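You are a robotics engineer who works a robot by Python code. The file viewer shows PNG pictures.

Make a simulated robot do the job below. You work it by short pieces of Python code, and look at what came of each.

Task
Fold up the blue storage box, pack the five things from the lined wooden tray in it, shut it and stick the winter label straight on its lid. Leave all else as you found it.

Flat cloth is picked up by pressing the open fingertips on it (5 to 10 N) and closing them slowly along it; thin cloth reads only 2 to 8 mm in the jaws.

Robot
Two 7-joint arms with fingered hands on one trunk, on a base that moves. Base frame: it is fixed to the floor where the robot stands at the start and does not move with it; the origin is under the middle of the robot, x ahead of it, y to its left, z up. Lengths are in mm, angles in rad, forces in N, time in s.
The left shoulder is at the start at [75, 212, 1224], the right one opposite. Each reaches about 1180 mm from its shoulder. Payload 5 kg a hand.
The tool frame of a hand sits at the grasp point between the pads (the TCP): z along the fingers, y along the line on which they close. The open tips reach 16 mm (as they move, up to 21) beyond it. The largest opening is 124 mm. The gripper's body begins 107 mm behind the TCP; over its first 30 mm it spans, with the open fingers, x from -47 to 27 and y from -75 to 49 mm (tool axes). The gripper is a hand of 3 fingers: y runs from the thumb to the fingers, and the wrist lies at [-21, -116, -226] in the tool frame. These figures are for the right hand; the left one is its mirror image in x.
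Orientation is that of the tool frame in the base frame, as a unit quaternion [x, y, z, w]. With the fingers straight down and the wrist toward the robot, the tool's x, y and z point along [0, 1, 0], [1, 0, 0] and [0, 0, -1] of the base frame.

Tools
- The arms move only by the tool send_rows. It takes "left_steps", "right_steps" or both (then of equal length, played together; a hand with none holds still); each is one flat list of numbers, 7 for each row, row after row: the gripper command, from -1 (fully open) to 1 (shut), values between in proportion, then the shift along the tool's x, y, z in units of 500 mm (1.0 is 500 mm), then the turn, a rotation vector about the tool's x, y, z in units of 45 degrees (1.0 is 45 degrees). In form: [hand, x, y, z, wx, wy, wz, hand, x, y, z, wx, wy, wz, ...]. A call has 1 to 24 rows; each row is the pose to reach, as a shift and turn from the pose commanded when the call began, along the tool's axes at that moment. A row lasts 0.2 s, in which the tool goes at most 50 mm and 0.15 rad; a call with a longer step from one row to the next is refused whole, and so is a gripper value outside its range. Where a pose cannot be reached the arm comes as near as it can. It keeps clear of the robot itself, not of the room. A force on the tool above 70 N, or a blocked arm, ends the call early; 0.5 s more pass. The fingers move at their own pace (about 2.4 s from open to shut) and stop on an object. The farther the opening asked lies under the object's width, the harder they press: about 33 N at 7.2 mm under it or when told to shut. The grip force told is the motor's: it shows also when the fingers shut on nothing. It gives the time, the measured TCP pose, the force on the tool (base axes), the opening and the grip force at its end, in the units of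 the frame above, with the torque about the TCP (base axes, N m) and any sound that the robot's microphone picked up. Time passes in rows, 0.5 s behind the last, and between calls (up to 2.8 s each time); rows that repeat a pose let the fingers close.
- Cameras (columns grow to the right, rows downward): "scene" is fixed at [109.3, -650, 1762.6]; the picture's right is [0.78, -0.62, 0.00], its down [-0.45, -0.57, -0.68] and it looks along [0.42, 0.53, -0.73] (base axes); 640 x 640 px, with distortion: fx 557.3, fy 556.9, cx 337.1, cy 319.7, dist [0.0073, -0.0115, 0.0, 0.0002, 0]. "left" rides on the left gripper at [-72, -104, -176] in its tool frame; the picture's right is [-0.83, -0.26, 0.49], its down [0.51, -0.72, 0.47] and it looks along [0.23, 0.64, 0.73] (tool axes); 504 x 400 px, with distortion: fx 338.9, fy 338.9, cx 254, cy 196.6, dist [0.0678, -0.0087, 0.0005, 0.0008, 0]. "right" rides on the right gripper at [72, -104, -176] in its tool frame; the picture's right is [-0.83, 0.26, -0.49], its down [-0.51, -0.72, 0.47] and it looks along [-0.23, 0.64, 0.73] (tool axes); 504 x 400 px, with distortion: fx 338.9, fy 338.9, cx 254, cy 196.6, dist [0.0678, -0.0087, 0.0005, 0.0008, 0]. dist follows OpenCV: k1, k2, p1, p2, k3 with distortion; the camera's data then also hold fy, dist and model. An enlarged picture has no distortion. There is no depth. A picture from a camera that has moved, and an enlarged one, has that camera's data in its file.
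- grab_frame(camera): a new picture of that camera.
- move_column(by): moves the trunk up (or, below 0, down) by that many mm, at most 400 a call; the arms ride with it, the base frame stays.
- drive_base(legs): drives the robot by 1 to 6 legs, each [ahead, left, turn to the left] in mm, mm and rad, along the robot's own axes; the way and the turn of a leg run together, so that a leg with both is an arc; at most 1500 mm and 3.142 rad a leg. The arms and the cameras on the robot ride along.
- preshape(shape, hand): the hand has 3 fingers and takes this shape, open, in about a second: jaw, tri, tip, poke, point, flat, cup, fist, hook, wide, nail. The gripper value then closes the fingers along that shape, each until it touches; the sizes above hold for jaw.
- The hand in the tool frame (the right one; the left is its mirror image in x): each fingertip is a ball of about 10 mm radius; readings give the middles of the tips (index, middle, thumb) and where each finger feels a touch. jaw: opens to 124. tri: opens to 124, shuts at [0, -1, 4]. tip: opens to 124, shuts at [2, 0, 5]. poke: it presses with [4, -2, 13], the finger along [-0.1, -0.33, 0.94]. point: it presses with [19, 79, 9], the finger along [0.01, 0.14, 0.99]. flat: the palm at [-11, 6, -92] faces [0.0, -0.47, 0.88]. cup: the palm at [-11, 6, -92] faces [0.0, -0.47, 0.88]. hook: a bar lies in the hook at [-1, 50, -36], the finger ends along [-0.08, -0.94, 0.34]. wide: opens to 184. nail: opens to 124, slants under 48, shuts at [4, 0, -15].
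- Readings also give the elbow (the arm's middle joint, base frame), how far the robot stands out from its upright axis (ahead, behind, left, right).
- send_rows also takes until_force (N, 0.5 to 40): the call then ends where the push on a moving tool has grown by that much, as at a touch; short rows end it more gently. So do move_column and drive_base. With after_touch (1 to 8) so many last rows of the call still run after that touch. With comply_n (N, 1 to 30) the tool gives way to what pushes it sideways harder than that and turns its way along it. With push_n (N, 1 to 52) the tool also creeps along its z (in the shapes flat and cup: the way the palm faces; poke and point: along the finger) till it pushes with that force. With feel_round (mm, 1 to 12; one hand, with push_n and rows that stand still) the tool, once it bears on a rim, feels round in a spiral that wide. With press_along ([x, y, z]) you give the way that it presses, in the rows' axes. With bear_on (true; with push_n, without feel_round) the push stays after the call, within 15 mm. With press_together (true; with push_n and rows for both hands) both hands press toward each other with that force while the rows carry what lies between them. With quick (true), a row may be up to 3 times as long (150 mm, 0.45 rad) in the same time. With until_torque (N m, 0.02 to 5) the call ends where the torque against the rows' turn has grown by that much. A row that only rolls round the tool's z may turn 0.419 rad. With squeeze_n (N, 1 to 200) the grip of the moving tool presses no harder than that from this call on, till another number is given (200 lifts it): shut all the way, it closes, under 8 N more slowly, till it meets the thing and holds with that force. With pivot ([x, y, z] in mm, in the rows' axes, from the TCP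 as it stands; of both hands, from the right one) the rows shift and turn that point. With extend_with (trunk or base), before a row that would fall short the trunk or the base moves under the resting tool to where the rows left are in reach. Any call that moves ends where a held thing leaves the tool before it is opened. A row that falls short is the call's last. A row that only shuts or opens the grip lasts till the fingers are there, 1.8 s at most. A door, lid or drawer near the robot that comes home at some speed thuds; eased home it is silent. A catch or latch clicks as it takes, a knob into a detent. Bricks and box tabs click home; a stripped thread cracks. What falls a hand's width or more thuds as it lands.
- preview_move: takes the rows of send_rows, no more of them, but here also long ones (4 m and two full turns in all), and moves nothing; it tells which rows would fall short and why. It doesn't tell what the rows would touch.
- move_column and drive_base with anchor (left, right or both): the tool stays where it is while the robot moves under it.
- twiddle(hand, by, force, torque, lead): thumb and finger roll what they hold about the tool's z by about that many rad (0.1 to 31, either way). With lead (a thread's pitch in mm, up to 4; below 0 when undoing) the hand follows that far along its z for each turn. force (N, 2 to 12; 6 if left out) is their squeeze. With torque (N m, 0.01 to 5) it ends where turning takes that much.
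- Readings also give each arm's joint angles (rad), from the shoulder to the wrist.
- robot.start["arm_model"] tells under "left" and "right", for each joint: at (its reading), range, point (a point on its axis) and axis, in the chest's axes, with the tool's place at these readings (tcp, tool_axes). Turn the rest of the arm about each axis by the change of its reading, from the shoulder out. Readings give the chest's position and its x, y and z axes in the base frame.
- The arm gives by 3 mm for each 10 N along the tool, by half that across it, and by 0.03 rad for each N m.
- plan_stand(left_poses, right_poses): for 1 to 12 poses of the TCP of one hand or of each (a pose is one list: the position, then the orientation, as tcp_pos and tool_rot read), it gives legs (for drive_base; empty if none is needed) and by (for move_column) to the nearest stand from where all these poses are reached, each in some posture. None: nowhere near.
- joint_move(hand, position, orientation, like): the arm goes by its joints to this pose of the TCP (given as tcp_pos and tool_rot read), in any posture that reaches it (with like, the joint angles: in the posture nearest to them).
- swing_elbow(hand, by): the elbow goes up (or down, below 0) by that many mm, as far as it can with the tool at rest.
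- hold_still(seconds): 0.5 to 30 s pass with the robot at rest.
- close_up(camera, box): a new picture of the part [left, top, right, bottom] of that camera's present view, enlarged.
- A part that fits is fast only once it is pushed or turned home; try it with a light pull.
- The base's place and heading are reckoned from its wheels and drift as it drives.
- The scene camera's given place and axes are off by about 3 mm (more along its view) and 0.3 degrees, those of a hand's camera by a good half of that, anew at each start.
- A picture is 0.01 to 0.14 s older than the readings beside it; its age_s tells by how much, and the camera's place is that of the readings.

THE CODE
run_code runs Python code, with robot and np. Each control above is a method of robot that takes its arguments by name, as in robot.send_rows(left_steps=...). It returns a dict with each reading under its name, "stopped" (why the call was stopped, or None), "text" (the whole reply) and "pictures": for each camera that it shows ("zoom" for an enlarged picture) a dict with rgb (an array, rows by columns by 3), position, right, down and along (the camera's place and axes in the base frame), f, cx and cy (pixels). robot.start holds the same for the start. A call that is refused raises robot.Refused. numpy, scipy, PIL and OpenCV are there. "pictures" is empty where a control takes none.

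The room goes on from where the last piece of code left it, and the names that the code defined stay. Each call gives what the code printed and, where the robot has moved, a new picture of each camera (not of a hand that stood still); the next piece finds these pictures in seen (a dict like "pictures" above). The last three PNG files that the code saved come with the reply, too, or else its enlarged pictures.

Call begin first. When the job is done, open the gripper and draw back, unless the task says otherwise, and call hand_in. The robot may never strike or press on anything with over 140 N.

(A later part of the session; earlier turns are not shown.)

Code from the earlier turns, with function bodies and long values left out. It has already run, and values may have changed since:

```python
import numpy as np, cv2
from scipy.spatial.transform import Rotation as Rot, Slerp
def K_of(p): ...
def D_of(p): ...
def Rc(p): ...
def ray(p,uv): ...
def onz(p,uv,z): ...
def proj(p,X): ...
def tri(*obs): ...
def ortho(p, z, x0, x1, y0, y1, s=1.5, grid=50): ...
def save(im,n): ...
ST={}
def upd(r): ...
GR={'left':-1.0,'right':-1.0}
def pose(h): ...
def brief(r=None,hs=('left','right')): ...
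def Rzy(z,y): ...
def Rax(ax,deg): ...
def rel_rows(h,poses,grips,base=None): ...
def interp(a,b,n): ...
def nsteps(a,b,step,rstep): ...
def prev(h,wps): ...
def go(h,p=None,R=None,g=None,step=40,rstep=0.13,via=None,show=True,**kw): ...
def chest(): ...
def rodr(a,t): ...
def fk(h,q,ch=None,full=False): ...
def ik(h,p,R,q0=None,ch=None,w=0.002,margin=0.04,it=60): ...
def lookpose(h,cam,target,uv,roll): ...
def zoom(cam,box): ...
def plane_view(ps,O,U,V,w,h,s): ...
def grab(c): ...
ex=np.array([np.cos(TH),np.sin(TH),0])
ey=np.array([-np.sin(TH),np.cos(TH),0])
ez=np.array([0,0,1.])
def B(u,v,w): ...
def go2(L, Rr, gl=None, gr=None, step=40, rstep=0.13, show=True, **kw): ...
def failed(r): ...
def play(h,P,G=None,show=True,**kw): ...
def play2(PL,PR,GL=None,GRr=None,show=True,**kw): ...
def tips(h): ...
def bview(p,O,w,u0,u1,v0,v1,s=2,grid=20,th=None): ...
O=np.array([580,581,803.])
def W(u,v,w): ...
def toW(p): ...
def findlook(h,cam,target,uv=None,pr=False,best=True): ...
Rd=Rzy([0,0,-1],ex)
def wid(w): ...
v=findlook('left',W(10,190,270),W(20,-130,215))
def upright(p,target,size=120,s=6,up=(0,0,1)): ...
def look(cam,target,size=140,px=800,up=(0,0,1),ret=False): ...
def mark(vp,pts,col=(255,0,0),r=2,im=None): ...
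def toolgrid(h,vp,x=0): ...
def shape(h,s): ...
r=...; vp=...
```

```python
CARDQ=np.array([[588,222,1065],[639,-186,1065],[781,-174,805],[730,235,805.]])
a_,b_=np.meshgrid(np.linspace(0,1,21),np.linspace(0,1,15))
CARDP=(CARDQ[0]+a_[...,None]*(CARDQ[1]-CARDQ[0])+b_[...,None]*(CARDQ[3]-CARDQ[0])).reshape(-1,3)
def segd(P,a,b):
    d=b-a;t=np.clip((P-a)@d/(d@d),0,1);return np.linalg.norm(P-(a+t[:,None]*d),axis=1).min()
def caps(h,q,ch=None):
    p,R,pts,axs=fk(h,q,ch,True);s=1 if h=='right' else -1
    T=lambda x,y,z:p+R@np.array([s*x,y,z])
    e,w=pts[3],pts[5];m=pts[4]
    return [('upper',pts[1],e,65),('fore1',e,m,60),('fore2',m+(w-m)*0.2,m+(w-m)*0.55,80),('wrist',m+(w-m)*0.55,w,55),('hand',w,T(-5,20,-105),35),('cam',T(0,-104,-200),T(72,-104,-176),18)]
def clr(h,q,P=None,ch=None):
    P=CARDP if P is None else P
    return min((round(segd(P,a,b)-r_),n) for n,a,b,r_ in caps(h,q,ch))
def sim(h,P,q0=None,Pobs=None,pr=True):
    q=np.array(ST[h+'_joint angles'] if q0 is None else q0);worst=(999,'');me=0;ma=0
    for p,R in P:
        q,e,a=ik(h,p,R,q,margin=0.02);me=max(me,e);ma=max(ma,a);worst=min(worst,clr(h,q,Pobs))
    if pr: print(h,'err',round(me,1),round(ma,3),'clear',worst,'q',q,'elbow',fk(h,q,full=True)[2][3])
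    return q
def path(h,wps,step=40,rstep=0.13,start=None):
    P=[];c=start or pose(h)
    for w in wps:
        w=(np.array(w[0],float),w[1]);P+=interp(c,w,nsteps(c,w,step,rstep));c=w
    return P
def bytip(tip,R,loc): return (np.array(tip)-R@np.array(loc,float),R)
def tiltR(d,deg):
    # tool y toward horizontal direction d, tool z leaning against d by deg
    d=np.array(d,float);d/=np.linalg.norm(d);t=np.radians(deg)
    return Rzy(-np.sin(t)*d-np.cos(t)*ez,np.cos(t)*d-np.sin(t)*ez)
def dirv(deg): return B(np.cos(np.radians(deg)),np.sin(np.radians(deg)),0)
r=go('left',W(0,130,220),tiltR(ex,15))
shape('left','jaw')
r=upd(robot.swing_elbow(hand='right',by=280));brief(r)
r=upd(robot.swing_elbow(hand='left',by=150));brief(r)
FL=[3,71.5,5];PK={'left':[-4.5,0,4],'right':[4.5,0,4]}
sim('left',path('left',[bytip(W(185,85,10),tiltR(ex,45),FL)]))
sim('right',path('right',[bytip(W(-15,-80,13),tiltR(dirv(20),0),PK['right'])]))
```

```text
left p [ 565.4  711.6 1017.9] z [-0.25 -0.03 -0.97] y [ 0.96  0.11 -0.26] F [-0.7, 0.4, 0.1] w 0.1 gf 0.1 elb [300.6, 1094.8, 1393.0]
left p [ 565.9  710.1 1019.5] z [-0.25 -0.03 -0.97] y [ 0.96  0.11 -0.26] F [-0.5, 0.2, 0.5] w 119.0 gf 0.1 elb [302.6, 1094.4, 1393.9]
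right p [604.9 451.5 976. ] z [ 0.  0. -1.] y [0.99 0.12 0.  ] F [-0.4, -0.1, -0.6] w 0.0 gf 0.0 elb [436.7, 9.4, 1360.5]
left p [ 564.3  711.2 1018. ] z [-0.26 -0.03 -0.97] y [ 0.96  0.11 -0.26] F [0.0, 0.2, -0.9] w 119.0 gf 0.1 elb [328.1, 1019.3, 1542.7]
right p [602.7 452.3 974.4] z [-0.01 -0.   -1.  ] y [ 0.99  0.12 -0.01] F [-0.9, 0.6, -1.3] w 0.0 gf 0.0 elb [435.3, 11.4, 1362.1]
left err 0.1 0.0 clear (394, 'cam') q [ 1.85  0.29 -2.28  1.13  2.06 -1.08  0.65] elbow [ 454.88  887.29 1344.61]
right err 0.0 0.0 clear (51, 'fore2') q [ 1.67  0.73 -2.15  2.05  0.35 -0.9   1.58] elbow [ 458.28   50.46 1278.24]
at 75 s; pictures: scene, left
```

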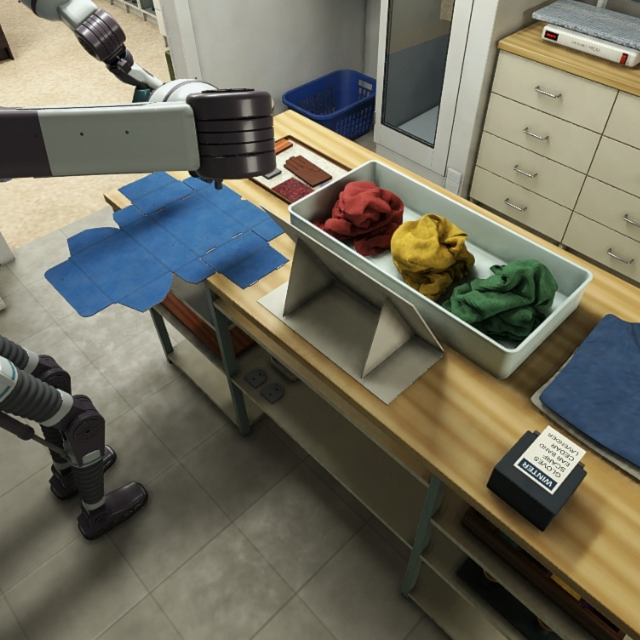

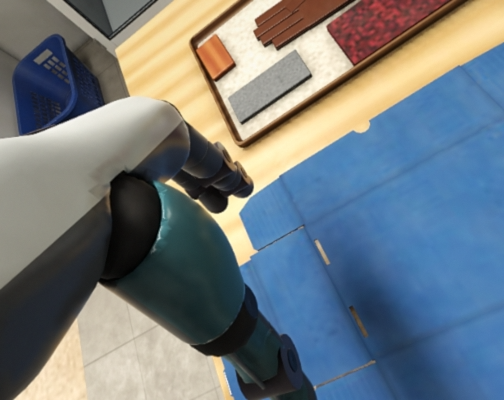

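```python
Rr=tiltR(dirv(5),0)
r=go('right',*bytip(W(-15,-75,60),Rr,PK['right']));print(clr('right',ST['right_joint angles']))
r=go('right',*bytip(W(-15,-75,18),Rr,PK['right']));print(clr('right',ST['right_joint angles']))
def press(h,n,rows=5,**kw):
    r=upd(robot.send_rows(**{h+'_steps':[GR[h],0,0,0,0,0,0]*rows},push_n=n,**kw));brief(r,(h,));return r
r=press('right',12,8,bear_on=True);print(toW(tips('right')))
r=go('left',*bytip(W(182,85,30),tiltR(ex,45),FL),via=[bytip(W(170,85,110),tiltR(ex,40),FL)])
print(toW(tips('left')),ST['right_ft_force'])
vp=look('right',W(170,85,15),160);save(mark(vp,tips('left')),'a.png')
```

```text
right p [577.3 498.8 865.2] z [-0.    0.01 -1.  ] y [ 0.98  0.2  -0.  ] F [0.1, 0.0, 0.6] w 0.0 gf 0.0 elb [468.6, 56.6, 1293.4]
(83, 'fore2')
right p [573.  502.1 819.8] z [ 0.01 -0.   -1.  ] y [0.98 0.2  0.01] F [0.0, 0.2, 0.9] w 0.0 gf 0.1 elb [468.8, 72.7, 1262.7]
(59, 'fore2')
  > right_touch: [[8.0, 5.6, 14.9], -, -]
right p [571.1 501.7 817.9] z [ 0.01  0.   -1.  ] y [0.98 0.2  0.01] F [1.1, -1.0, 12.2] w 0.0 gf 0.0 elb [466.8, 71.8, 1258.5]
[[-17.46 -73.5   13.81]
 [-20.64 -91.56  73.76]
 [-23.97 -69.26  67.05]]
  > right_touch: [[8.4, 6.1, 14.0], -, -]
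left p [711.1 678.5 886. ] z [-0.7  -0.08 -0.71] y [ 0.7   0.08 -0.71] F [-0.4, 0.1, -0.1] w 119.0 gf 0.0 elb [447.9, 908.5, 1322.6]
[[188.16  73.06  33.61]
 [187.74  98.16  31.79]
 [ 89.14  81.6  135.97]] [0.3, -0.5, 14.0]
at 82 s; pictures: scene, right, left, a.png
```

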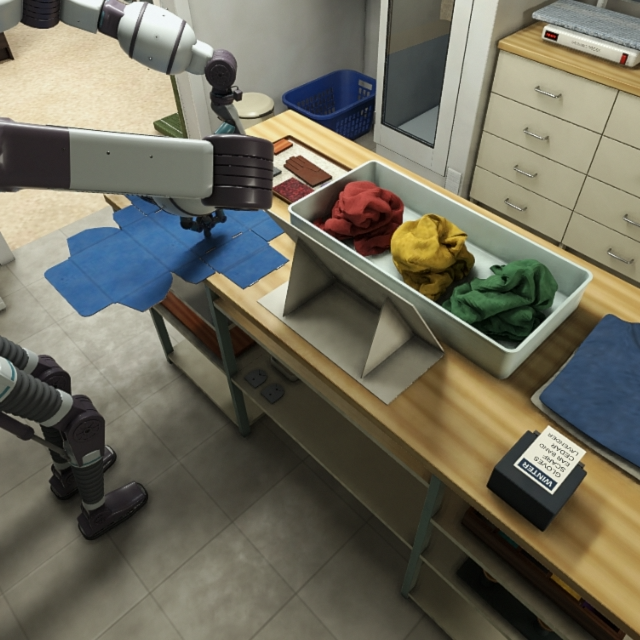

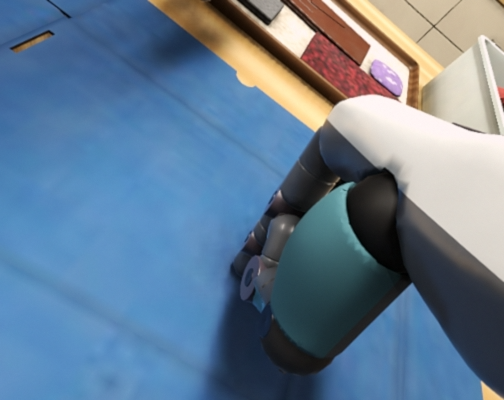

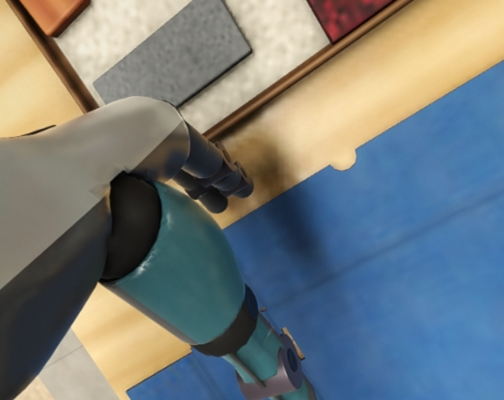

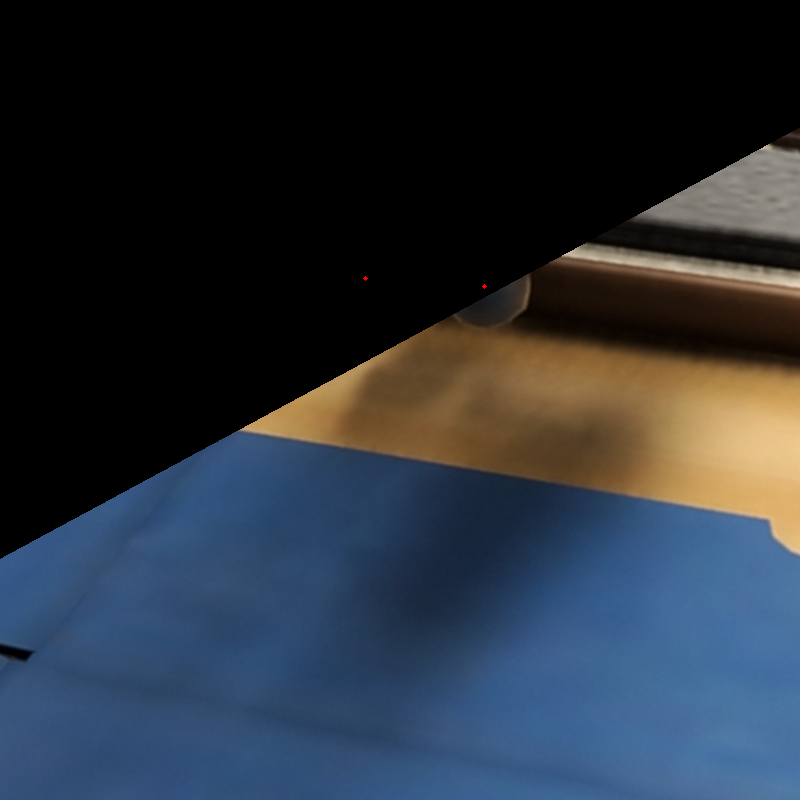

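```python
def refresh(t=0.5):
    return upd(robot.hold_still(seconds=t))
def goto(h,p,R,via=None,step=40,rstep=0.13,fix=True,show=True,g=None):
    if g is not None: GR[h]=g
    P=path(h,list(via or [])+[(p,R)],step,rstep);P+=[P[-1]]*2
    r=play(h,P,show=False)
    if fix and not failed(r):
        e=np.linalg.norm(pose(h)[0]-p);a=Rot.from_matrix(pose(h)[1].T@R).magnitude()
        if e>1.5 or a>0.012: r=play(h,path(h,[(p,R)])+[(np.array(p),R)]*2,show=False)
    if show: rep(r,h)
    return r
def rep(r,*hs):
    if r['stopped']: print('STOP:',r['stopped'][:150])
    for ln in r['text'].split('\n'):
        if any(w in ln.lower() for w in('sound','heard','click','thud','crack','short','touch')): print('  >',ln[:260])
    for h in hs:
        F=np.array(ST[h+'_ft_force']);print(h,'tcp',toW(pose(h)[0]).round(1),'tips',toW(tips(h)).round(1).tolist(),'F',np.array([F@ex,F@ey,F[2]]).round(1),'w',ST[h+'_grip_width'],'clr',clr(h,ST[h+'_joint angles']))
refresh()
R45=tiltR(ex,45)
r=goto('left',*bytip(W(180,85,16),R45,FL))
r=go('left',*bytip(W(180,85,3),R45,FL),step=3,until_force=2.5,show=False);rep(r,'left','right')
```

```text
> right_touch: [[7.9, 8.7, 15.2], -, -]
left tcp [132.5  81.4  69.4] tips [[179.1, 72.8, 16.9], [178.6, 97.9, 15.0], [80.4, 81.1, 119.5]] F [0.3 0.3 0.5] w 119.0 clr (398, 'cam')
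STOP: stopped in row 4 (left hand): the force on the tool changed by as much as was asked; the commanded pose now lies on the row's line, as far along as th
  > left_touch: [-, [10.1, 74.8, 15.0], -]
  > right_touch: [[8.7, 8.4, 15.4], -, -]
left tcp [132.   81.7  64.5] tips [[178.7, 73.0, 12.1], [179.6, 99.0, 10.5], [79.9, 81.4, 114.6]] F [-0.2  0.3  0.5] w 118.5 clr (395, 'cam')
right tcp [-20.6 -77.8  18. ] tips [[-18.0, -73.5, 14.2], [-23.3, -91.6, 73.9], [-26.8, -68.7, 68.3]] F [-3.9  1.2 13.2] w 0.0 clr (59, 'fore2')
at 86 s; pictures: scene, left
```

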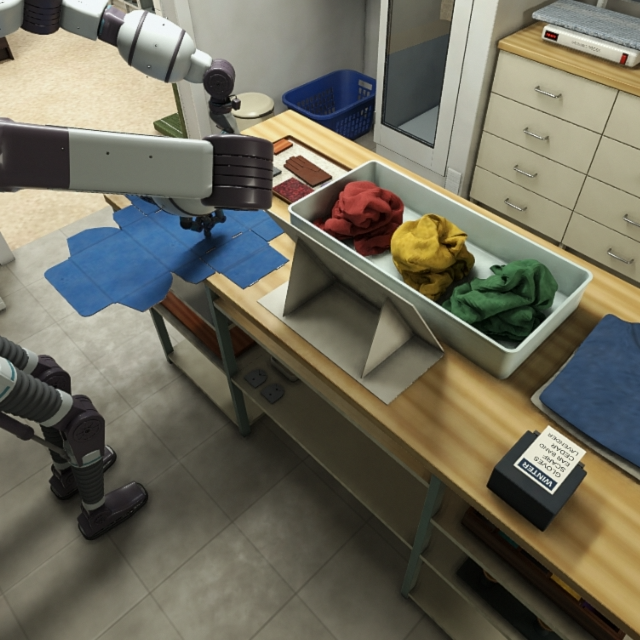

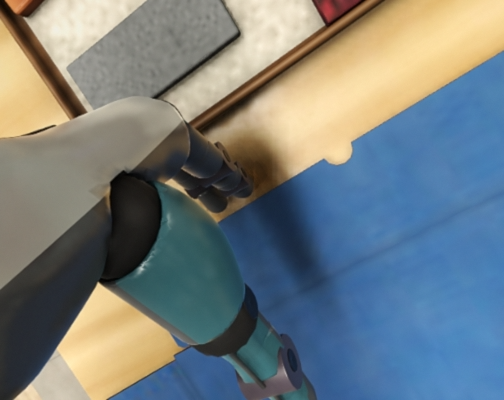

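```python
def mv(h,du=0,dv=0,dw=0,step=3,show=True,**kw):
    p,R=pose(h);P=path(h,[(p+B(du,dv,dw),R)],step);P+=[P[-1]]*(0 if 'until_force' in kw else 1)
    r=play(h,P,show=False,**kw)
    if show: rep(r,h)
    return r
r=mv('left',dw=-2.0,step=1)
r=mv('left',du=-14,dw=-1,step=1.5)
vp=look('left',W(165,60,5),90);save(mark(vp,tips('left')),'a.png')
print(ST['right_ft_force'])
```

```text
> left_touch: [[-14.4, 78.7, 10.9], [11.0, 73.1, 16.2], -]
  > right_touch: [[8.4, 8.5, 14.7], -, -]
left tcp [131.9  81.3  63.2] tips [[179.1, 72.8, 11.2], [177.5, 96.4, 10.2], [79.3, 80.7, 112.8]] F [1.2 1.5 6.4] w 118.9 clr (394, 'cam')
  > left_touch: [-, [12.1, 75.3, 14.4], -]
  > right_touch: [[7.6, 7.9, 15.1], -, -]
left tcp [121.1  79.7  63.8] tips [[168.7, 71.6, 12.5], [169.7, 94.3, 9.9], [68.1, 79.4, 112.9]] F [ 4.  -0.6  7.9] w 119.2 clr (389, 'cam')
[-4.3, 0.5, 13.2]
at 89 s; pictures: scene, left, a.png
```

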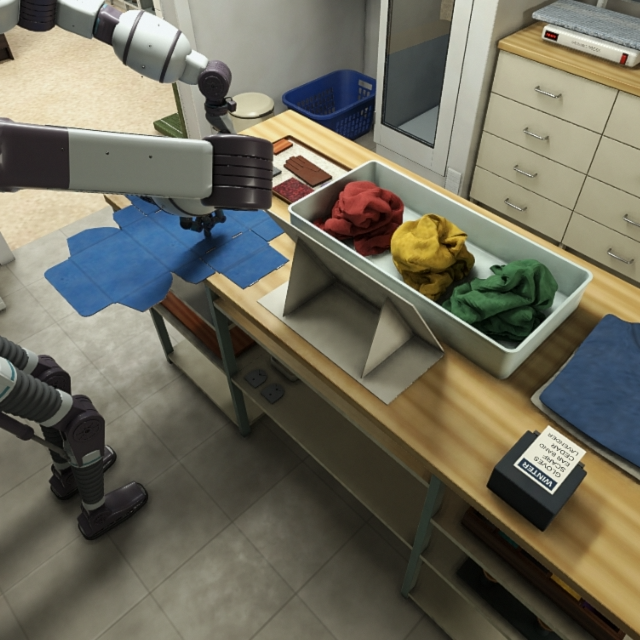

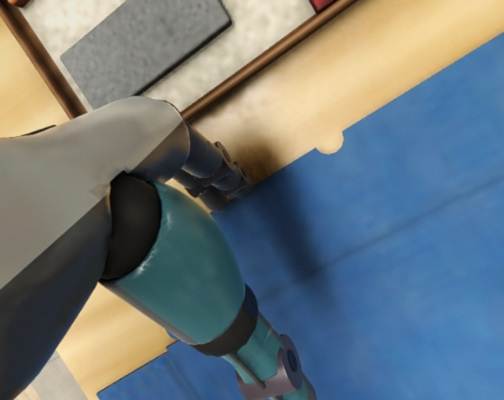

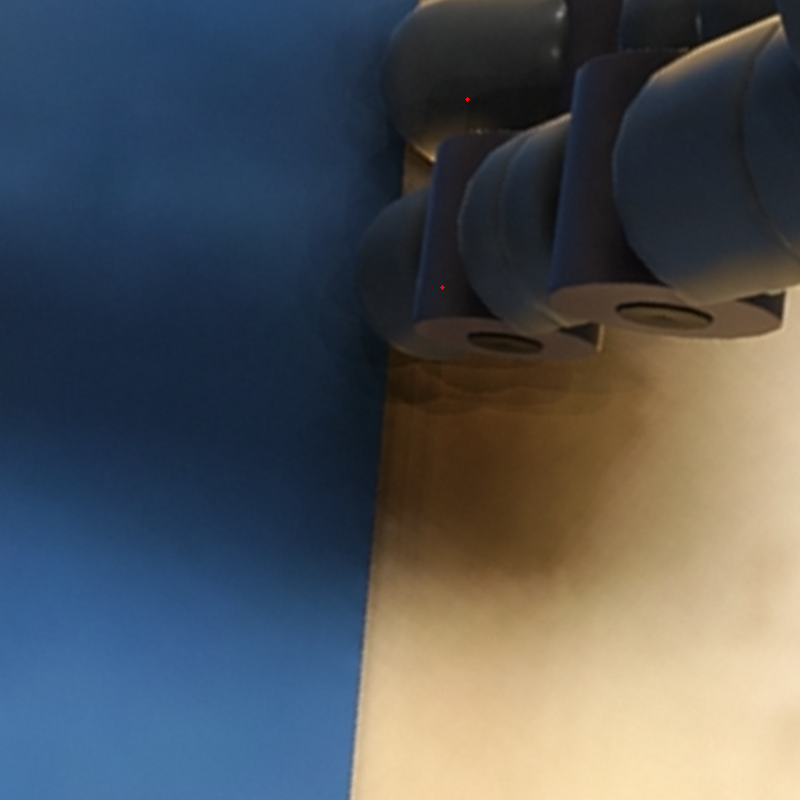

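```python
r=mv('left',du=-5,dw=0,step=1.5)
r=mv('left',du=-3,dw=10,step=1.5)
vp=look('left',W(165,60,5),90);save(mark(vp,tips('left')),'a.png')
vp=look('right',W(165,0,5),160);save(mark(vp,tips('left')),'b.png')
print(ST['right_ft_force'])
```

```text
> left_touch: [-, [16.2, 75.0, 12.8], -]
  > right_touch: [[8.0, 8.6, 14.5], -, -]
left tcp [115.2  80.7  63.8] tips [[163.3, 72.5, 13.1], [165.8, 96.7, 10.2], [61.5, 80.4, 112.2]] F [7.7 1.1 5.5] w 119.3 clr (384, 'cam')
  > left_touch: [-, [10.3, 73.1, 15.4], -]
  > right_touch: [[8.1, 9.6, 14.6], -, -]
left tcp [112.2  82.1  70. ] tips [[159.3, 74.1, 18.3], [158.9, 98.5, 17.2], [59.4, 81.6, 119.5]] F [ 4.1  1.7 -0.2] w 118.3 clr (388, 'cam')
[-2.6, 0.1, 13.4]
at 93 s; pictures: scene, left, a.png, b.png
```

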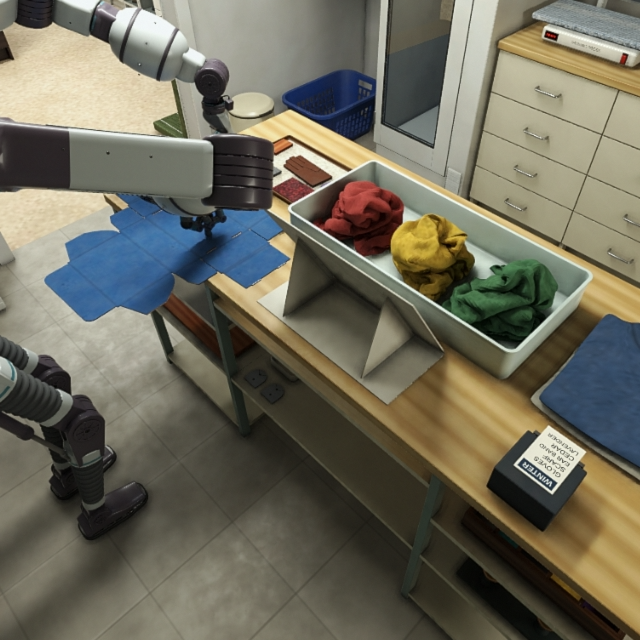

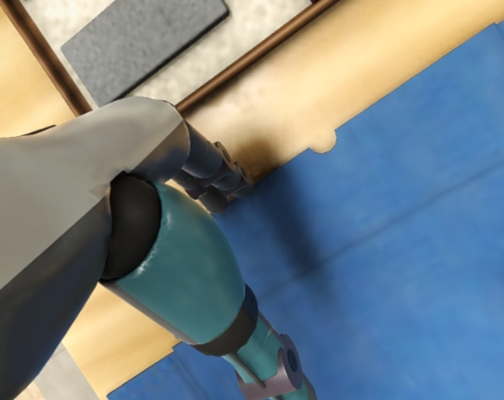

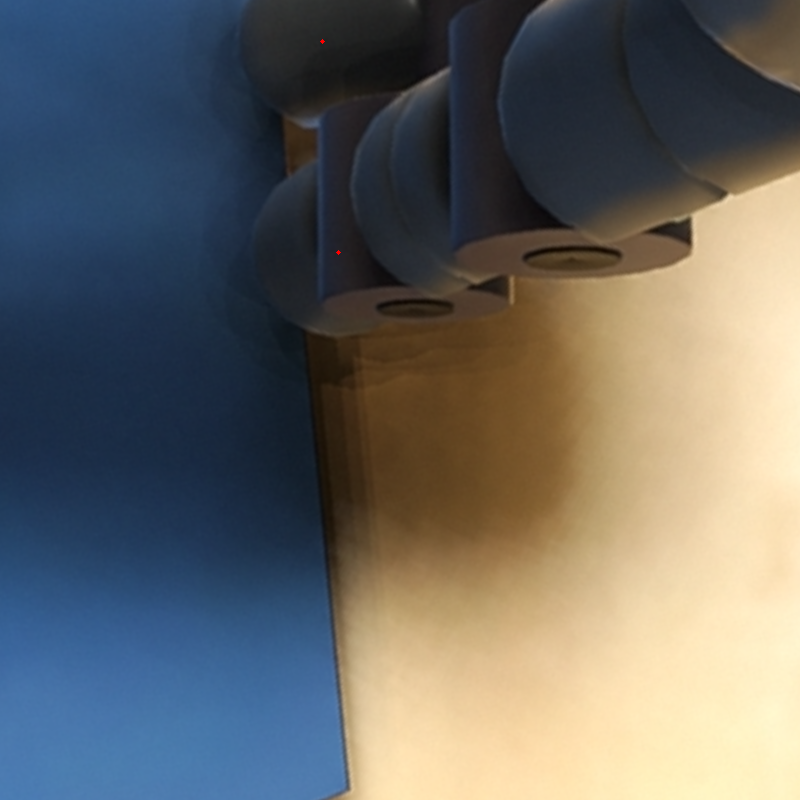

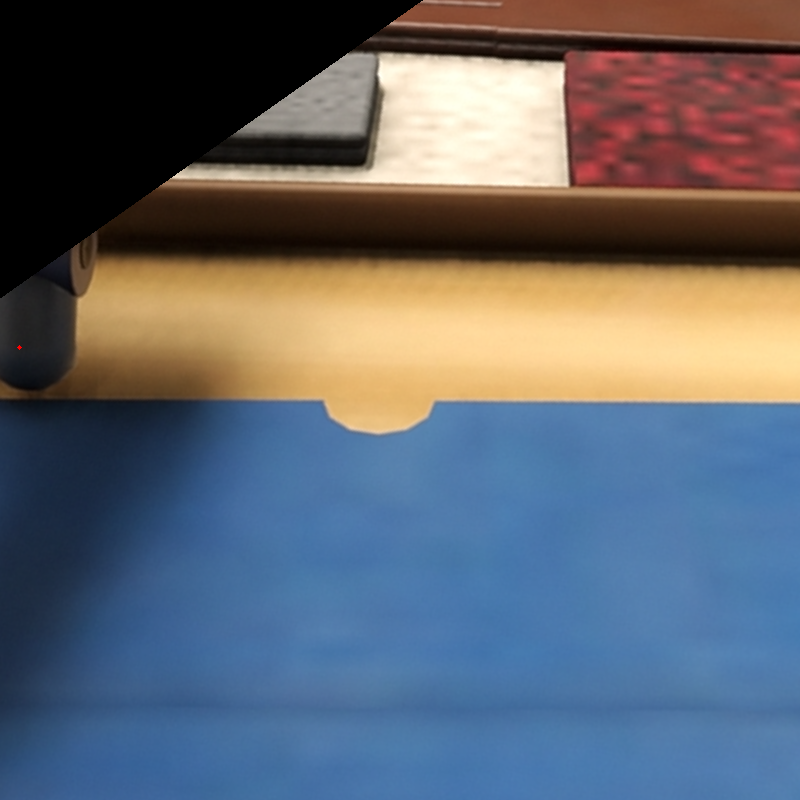

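```python
def Fw(h):
    F=np.array(ST[h+'_ft_force']);return np.array([F@ex,F@ey,F[2]])
def mvs(h,du=0,dv=0,dw=0,step=3,R=None,n=3,show=True,**kw):
    # relative to the commanded pose: rows are relative anyway
    p,R0=pose(h);P=path(h,[(p+B(du,dv,dw),R0 if R is None else R)],step);P+=[P[-1]]*n
    r=play(h,P,show=False,**kw)
    if show: rep(r,h)
    return r
phi=np.radians(4);fr=4.0
for k in range(5):
    p2=phi+np.radians(8);dr=np.clip((fr-3.2)*0.6,-2,1)
    d=82*np.array([np.cos(p2)-np.cos(phi),np.sin(p2)-np.sin(phi)])+dr*np.array([np.cos(p2),np.sin(p2)])
    r=mvs('left',du=d[0],dw=d[1],step=2.5);phi=p2
    F=Fw('left');fr=F[0]*np.cos(phi)+F[2]*np.sin(phi);print(round(np.degrees(phi)),'radial',round(fr,1),'tang',round(-F[0]*np.sin(phi)+F[2]*np.cos(phi),1))
    if fr<0.8: break
```

```text
> right_touch: [[8.0, 8.4, 14.8], -, -]
left tcp [109.8  81.2  81.4] tips [[156.3, 73.1, 29.2], [155.9, 98.0, 26.8], [57.7, 80.9, 131.5]] F [-0.4  0.7  0.4] w 118.9 clr (391, 'cam')
12 radial -0.3 tang 0.5
at 95 s; pictures: scene, left
```

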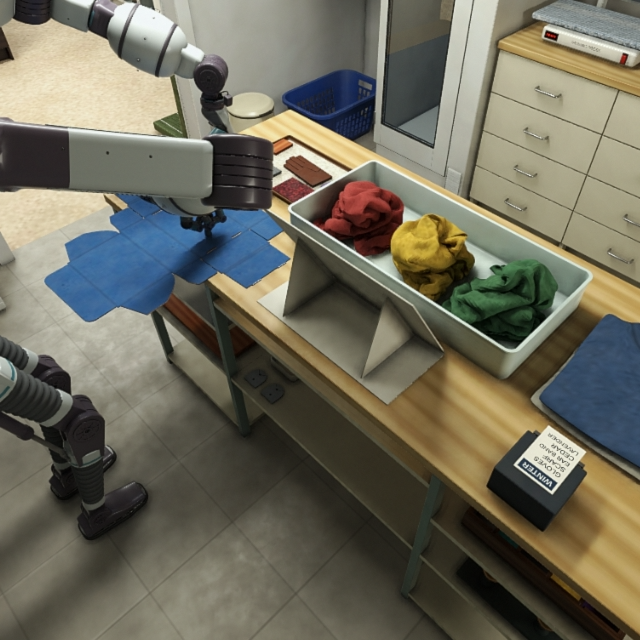

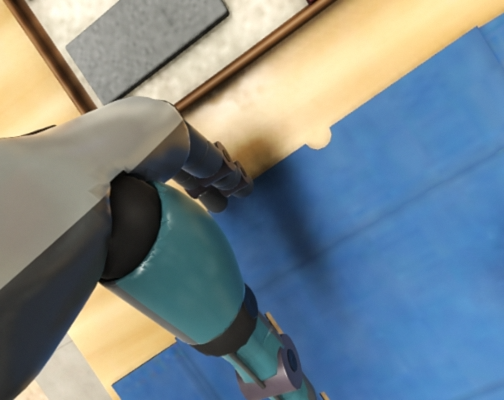

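```python
r=goto('left',*lookpose('left',W(-60,150,400),W(20,40,0),(379,190),220),via=[(pose('left')[0]+B(0,0,80),pose('left')[1])])
A=grab('left');save(bview(A,O,803,-190,250,-220,220,2.3),'a.png')
A2=grab('right');save(bview(A2,O,803,-140,250,-220,220,2.3),'b.png')
```

```text
> right_touch: [[8.6, 8.9, 14.9], -, -]
left tcp [-16.6 182.6 188.1] tips [[47.0, 165.7, 163.0], [49.2, 189.7, 156.5], [-84.9, 190.7, 210.4]] F [ 0.7 -0.1 -0.3] w 118.8 clr (507, 'cam')
at 98 s; pictures: scene, left, a.png, b.png
```

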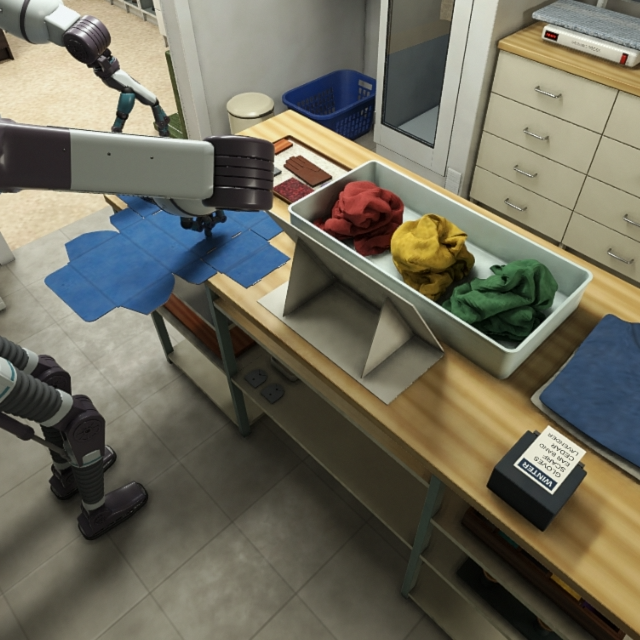

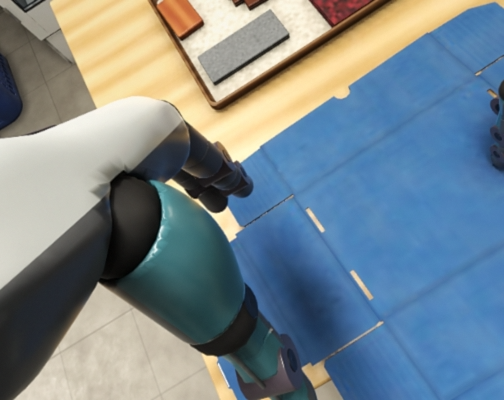

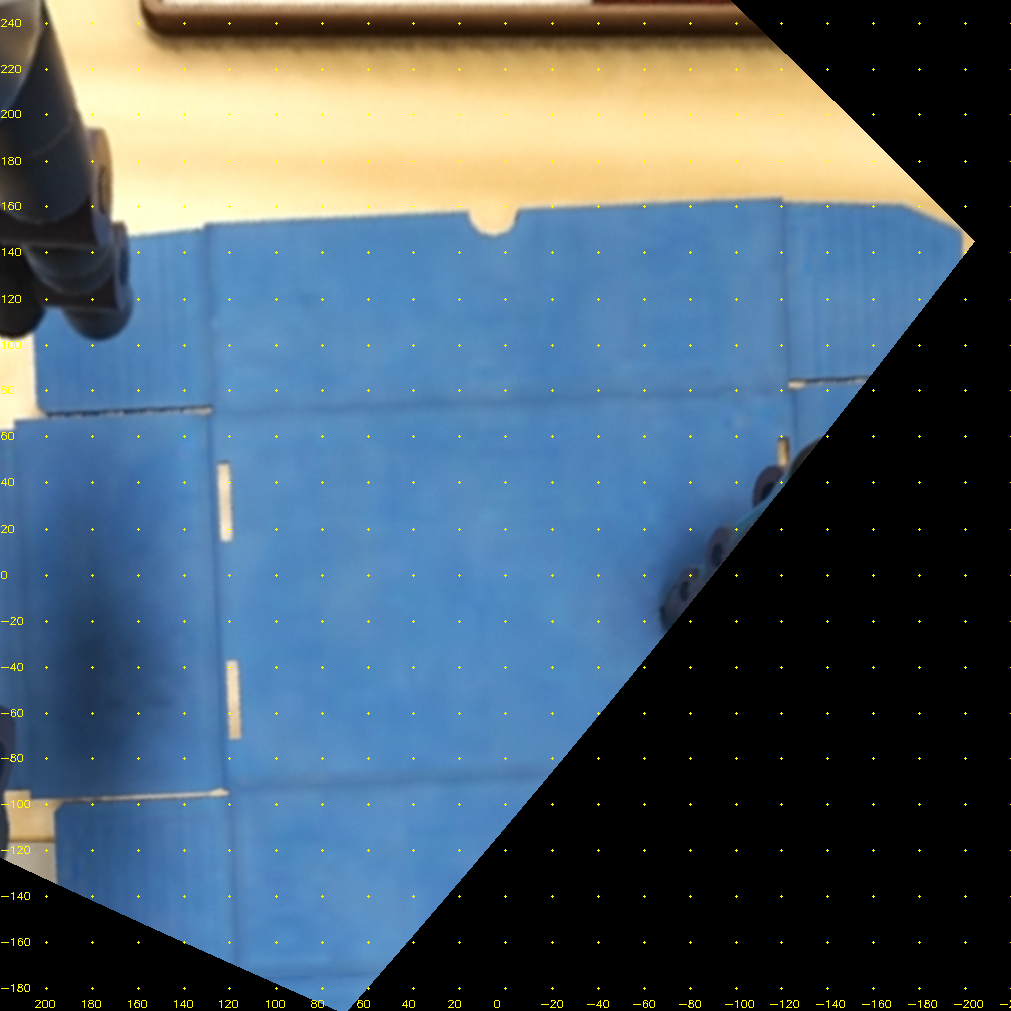

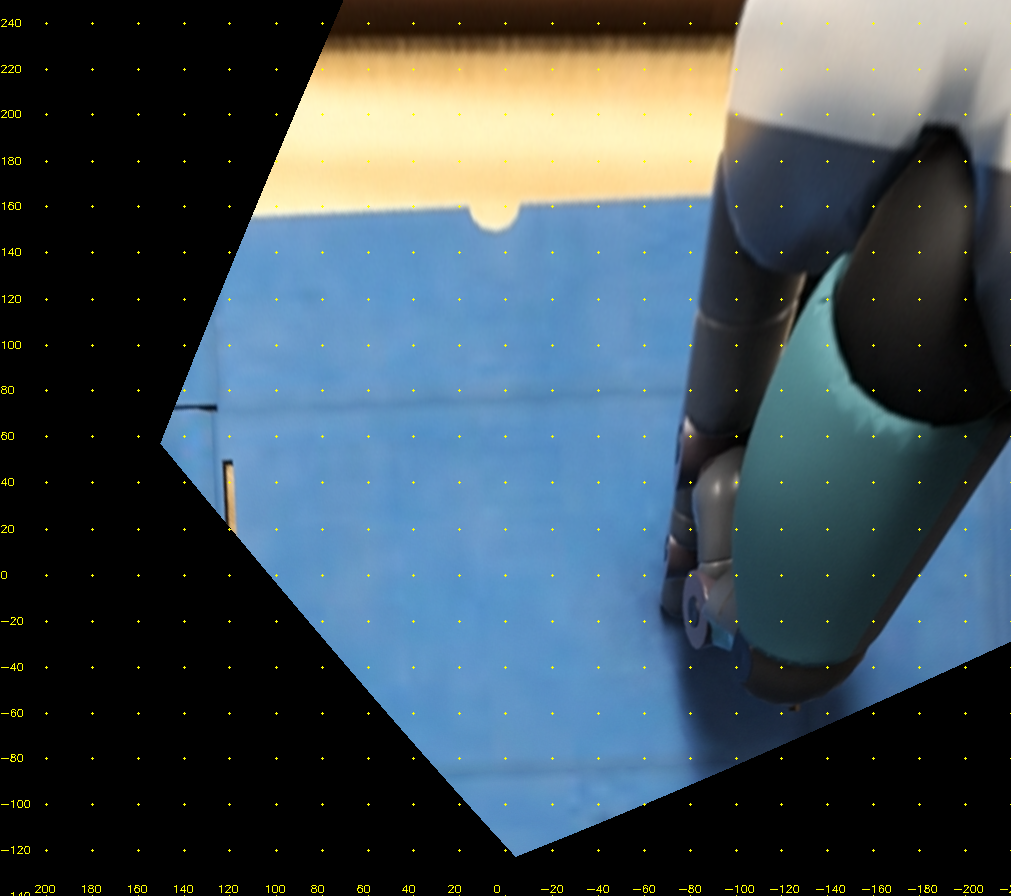

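```python
p,R=pose('right')
P=path('right',[(p+B(14,90,0),R)],step=6)+[(p+B(14,90,0),R)]*3
r=play('right',P,show=False,push_n=9,press_along=[0,0,1]);rep(r,'right')
r=mvs('right',dw=60,step=15)
r=goto('right',*lookpose('right',W(-70,-30,400),W(20,70,0),(129,190),220))
A=grab('left');save(bview(A,O,803,-190,250,-140,330,2.2),'a.png')
A2=grab('right');save(bview(A2,O,803,-190,250,-140,330,2.2),'b.png')
```

```text
> right_touch: [[8.2, 9.0, 15.1], -, -]
right tcp [-5.5 10.6 18.8] tips [[-2.9, 15.3, 13.9], [-8.2, -3.0, 74.7], [-10.5, 19.9, 69.5]] F [-0.7 -3.8  8. ] w 0.0 clr (75, 'fore1')
right tcp [-6.9 12.8 73.8] tips [[-6.2, 17.6, 70.4], [-9.3, -0.6, 129.8], [-12.9, 20.5, 123.3]] F [-0.1  0.6 -0.5] w 0.0 clr (99, 'fore2')
right tcp [-19.  -68.6 192.2] tips [[-20.9, -63.1, 189.3], [-2.4, -86.7, 244.3], [-9.5, -65.3, 241.6]] F [0.2 0.1 0.3] w 0.0 clr (156, 'fore2')
at 106 s; pictures: scene, right, a.png, b.png
```

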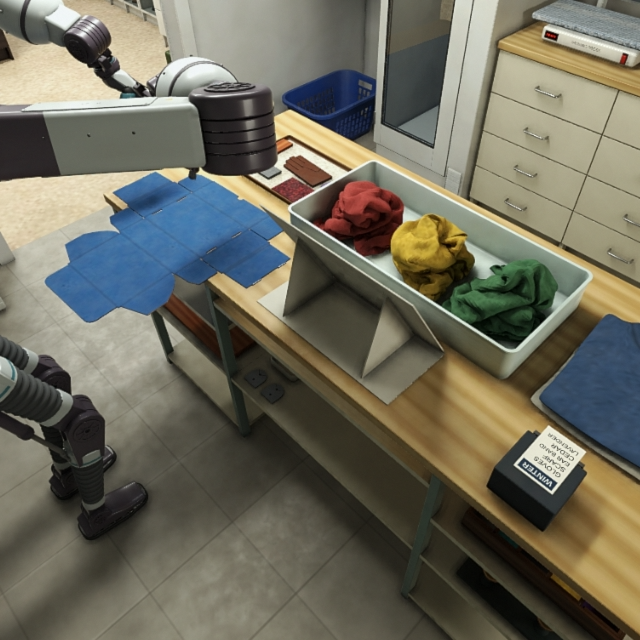

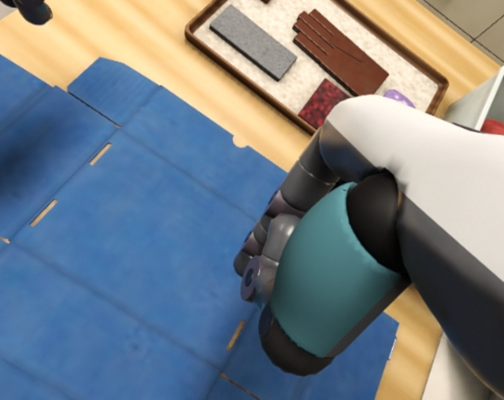

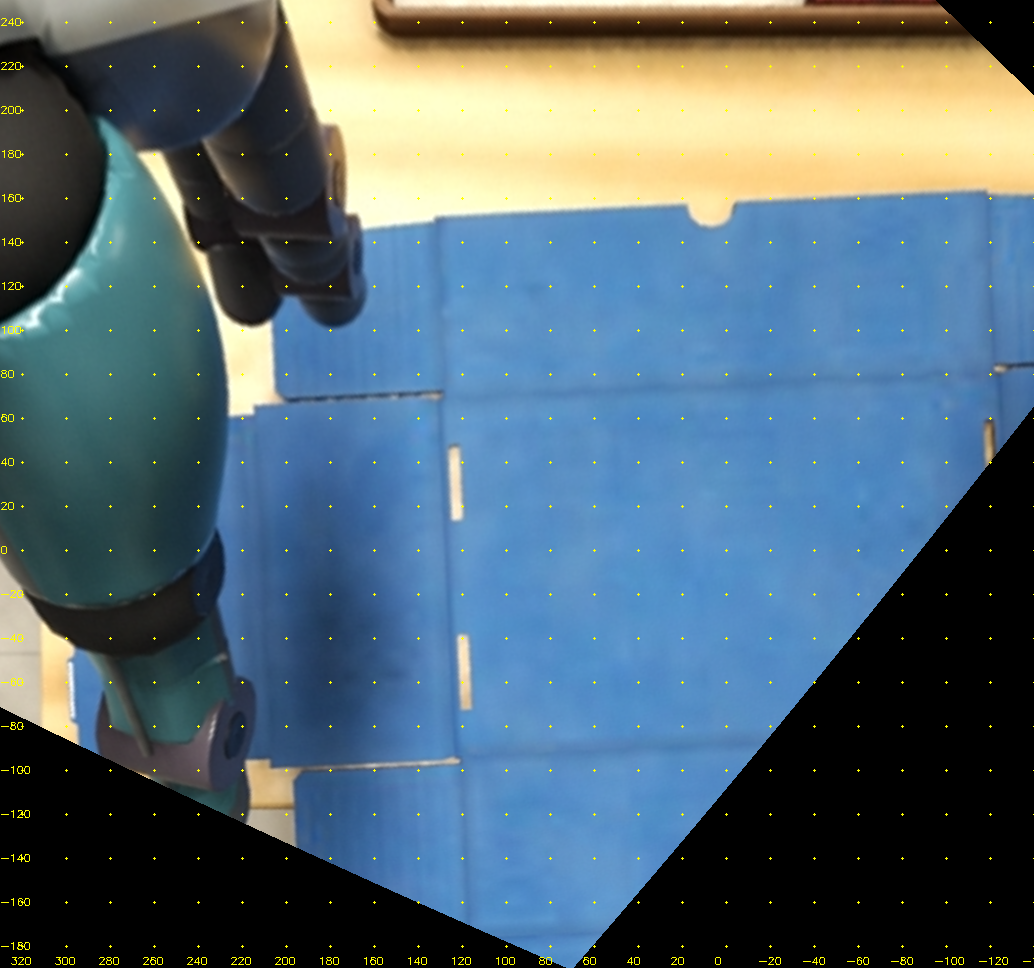

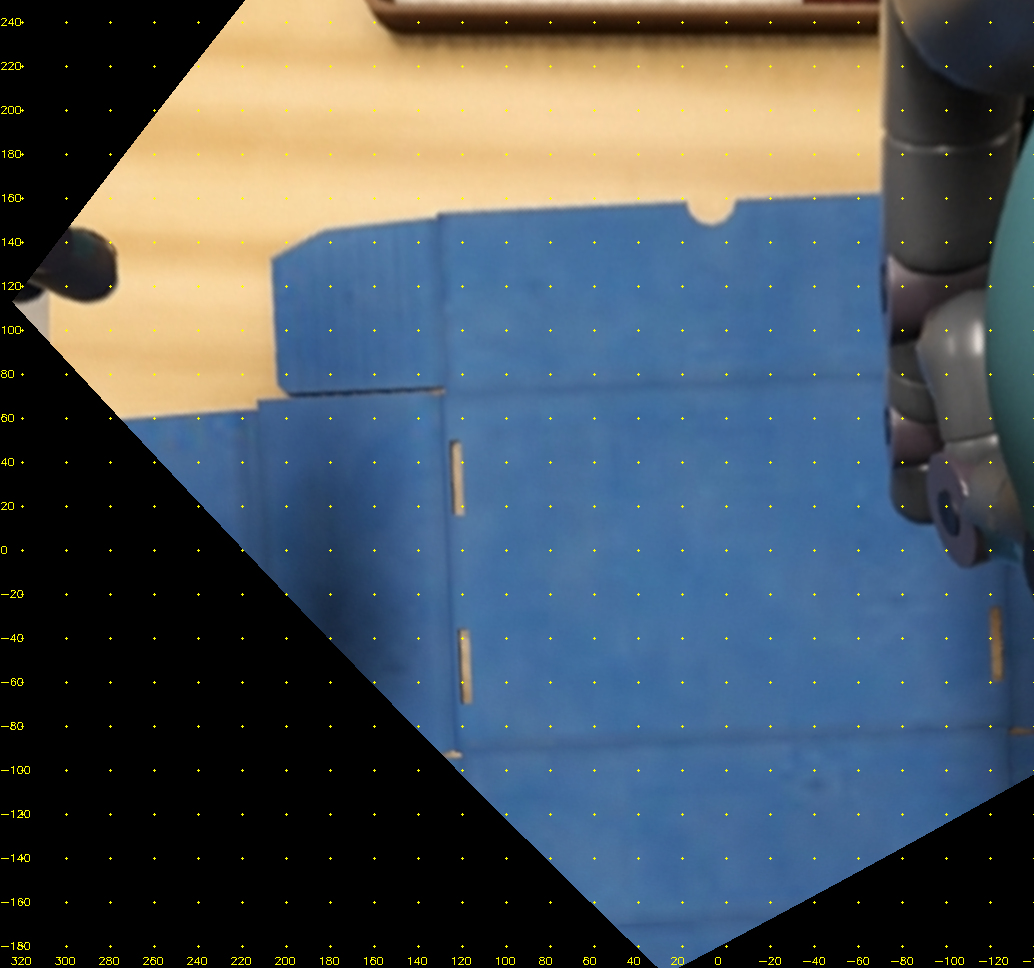

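```python
def pressd(h,n,d=(0,0,-1),rows=6,show=True,**kw):
    R=pose(h)[1];pa=[float(t) for t in R.T@np.array(d,float)]
    r=upd(robot.send_rows(**{h+'_steps':[GR[h],0,0,0,0,0,0]*rows},push_n=n,press_along=pa,**kw))
    if show: rep(r,h)
    return r
Rr=tiltR(dirv(5),-22)
sim('right',path('right',[bytip(W(-20,-10,16),Rr,PK['right'])]))
r=goto('right',*bytip(W(-20,-10,17),Rr,PK['right']),via=[bytip(W(-20,-10,80),Rr,PK['right'])])
r=pressd('right',7)
p,R=pose('right')
P=path('right',[(p+B(14,85,0),R)],step=6)+[(p+B(14,85,0),R)]*3
r=play('right',P,show=False,push_n=7,press_along=[float(t) for t in R.T@-ez]);rep(r,'right')
A=grab('left');save(bview(A,O,803,-190,250,-140,330,2.2),'a.png')
```

```text
right err 0.1 0.0 clear (76, 'fore2') q [ 1.43  0.57 -2.07  2.08 -0.14 -1.44  1.96] elbow [ 464.01  115.45 1178.66]
right tcp [-23.2 -14.2  21.1] tips [[-22.1, -8.8, 17.6], [-45.8, -29.6, 71.8], [-47.1, -7.9, 65.1]] F [ 0.2 -0.1  0.2] w 0.0 clr (76, 'fore1')
  > right_touch: [[7.6, 5.7, 13.6], -, -]
right tcp [-22.8 -14.4  13.7] tips [[-20.2, -9.0, 10.7], [-45.8, -29.9, 64.1], [-48.0, -8.0, 58.0]] F [-1.1 -1.6  8.4] w 0.0 clr (78, 'fore1')
  > right_touch: [[6.9, 3.8, 14.2], -, -]
right tcp [-10.3  71.2  13.2] tips [[-8.0, 75.2, 9.6], [-33.4, 55.6, 63.7], [-35.5, 77.5, 57.5]] F [-1.  -2.9  6.7] w 0.0 clr (70, 'fore1')
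at 114 s; pictures: scene, right, a.png
```

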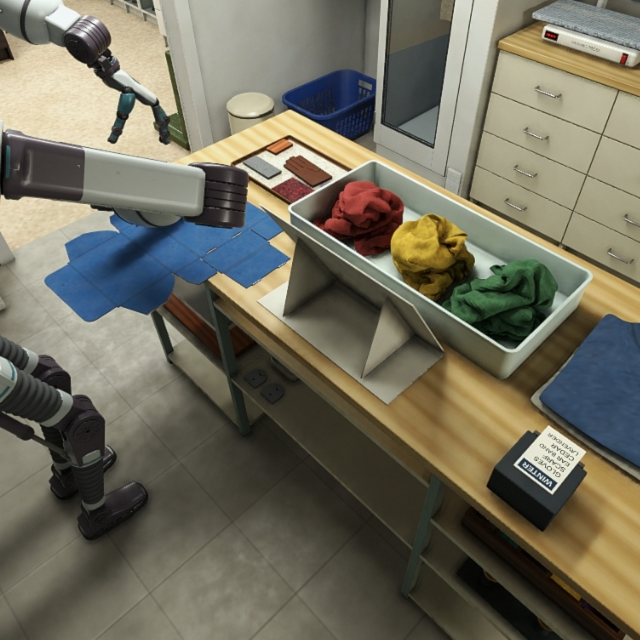

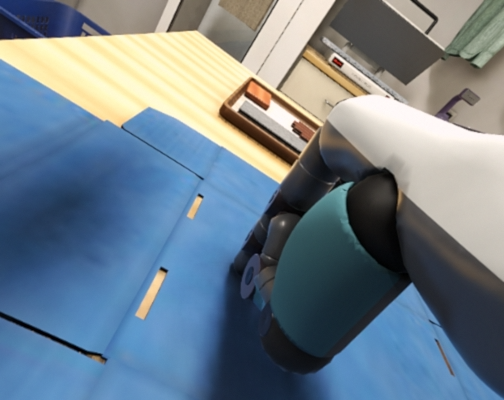

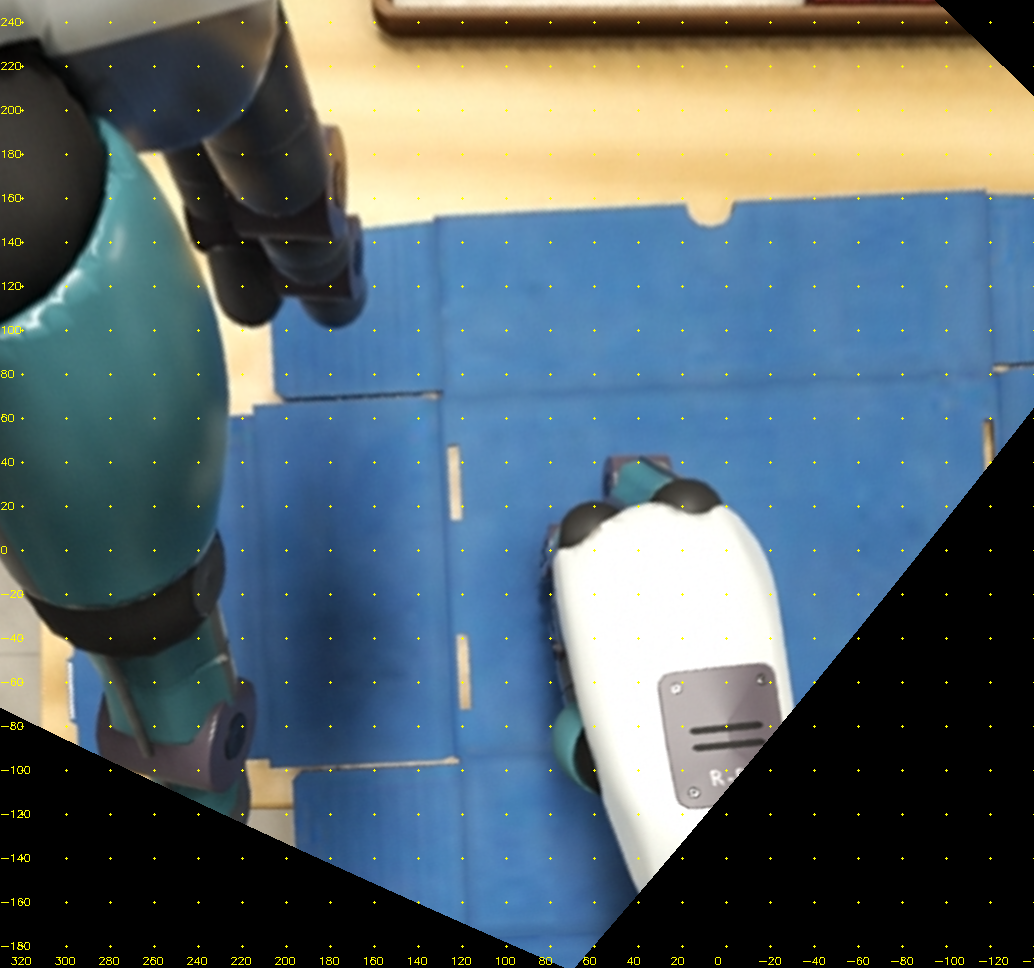

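```python
r=mvs('right',dw=60,step=15,show=False)
Rr=tiltR(dirv(10),20)
sim('right',path('right',[bytip(W(-210,-10,60),Rr,PK['right']),bytip(W(-210,-10,0),Rr,PK['right'])]))
r=goto('right',*bytip(W(-210,-10,22),Rr,PK['right']),via=[bytip(W(-210,-10,70),Rr,PK['right'])])
R50=tiltR(dirv(2.6),50)
r=goto('left',*bytip(W(182,45,13),R50,FL),via=[bytip(W(170,50,110),tiltR(ex,40),FL),bytip(W(182,45,40),R50,FL)])
vp=look('left',W(155,10,5),160);save(mark(vp,tips('left')),'a.png')
```

```text
right err 0.0 0.0 clear (84, 'fore1') q [ 1.39  0.61 -1.93  2.23  0.62 -1.37  1.65] elbow [ 453.25   98.78 1172.84]
right tcp [-207.2  -15.4   26.9] tips [[-208.7, -10.4, 23.2], [-188.8, -25.8, 80.5], [-195.6, -5.6, 74.4]] F [-0.6  0.5 -0.7] w 0.0 clr (102, 'fore1')
left tcp [139.9  40.6  70.8] tips [[182.3, 34.3, 15.0], [180.6, 59.1, 12.7], [92.0, 38.2, 125.0]] F [-0.8  1.1 -0.5] w 118.8 clr (375, 'cam')
at 123 s; pictures: scene, right, left, a.png
```

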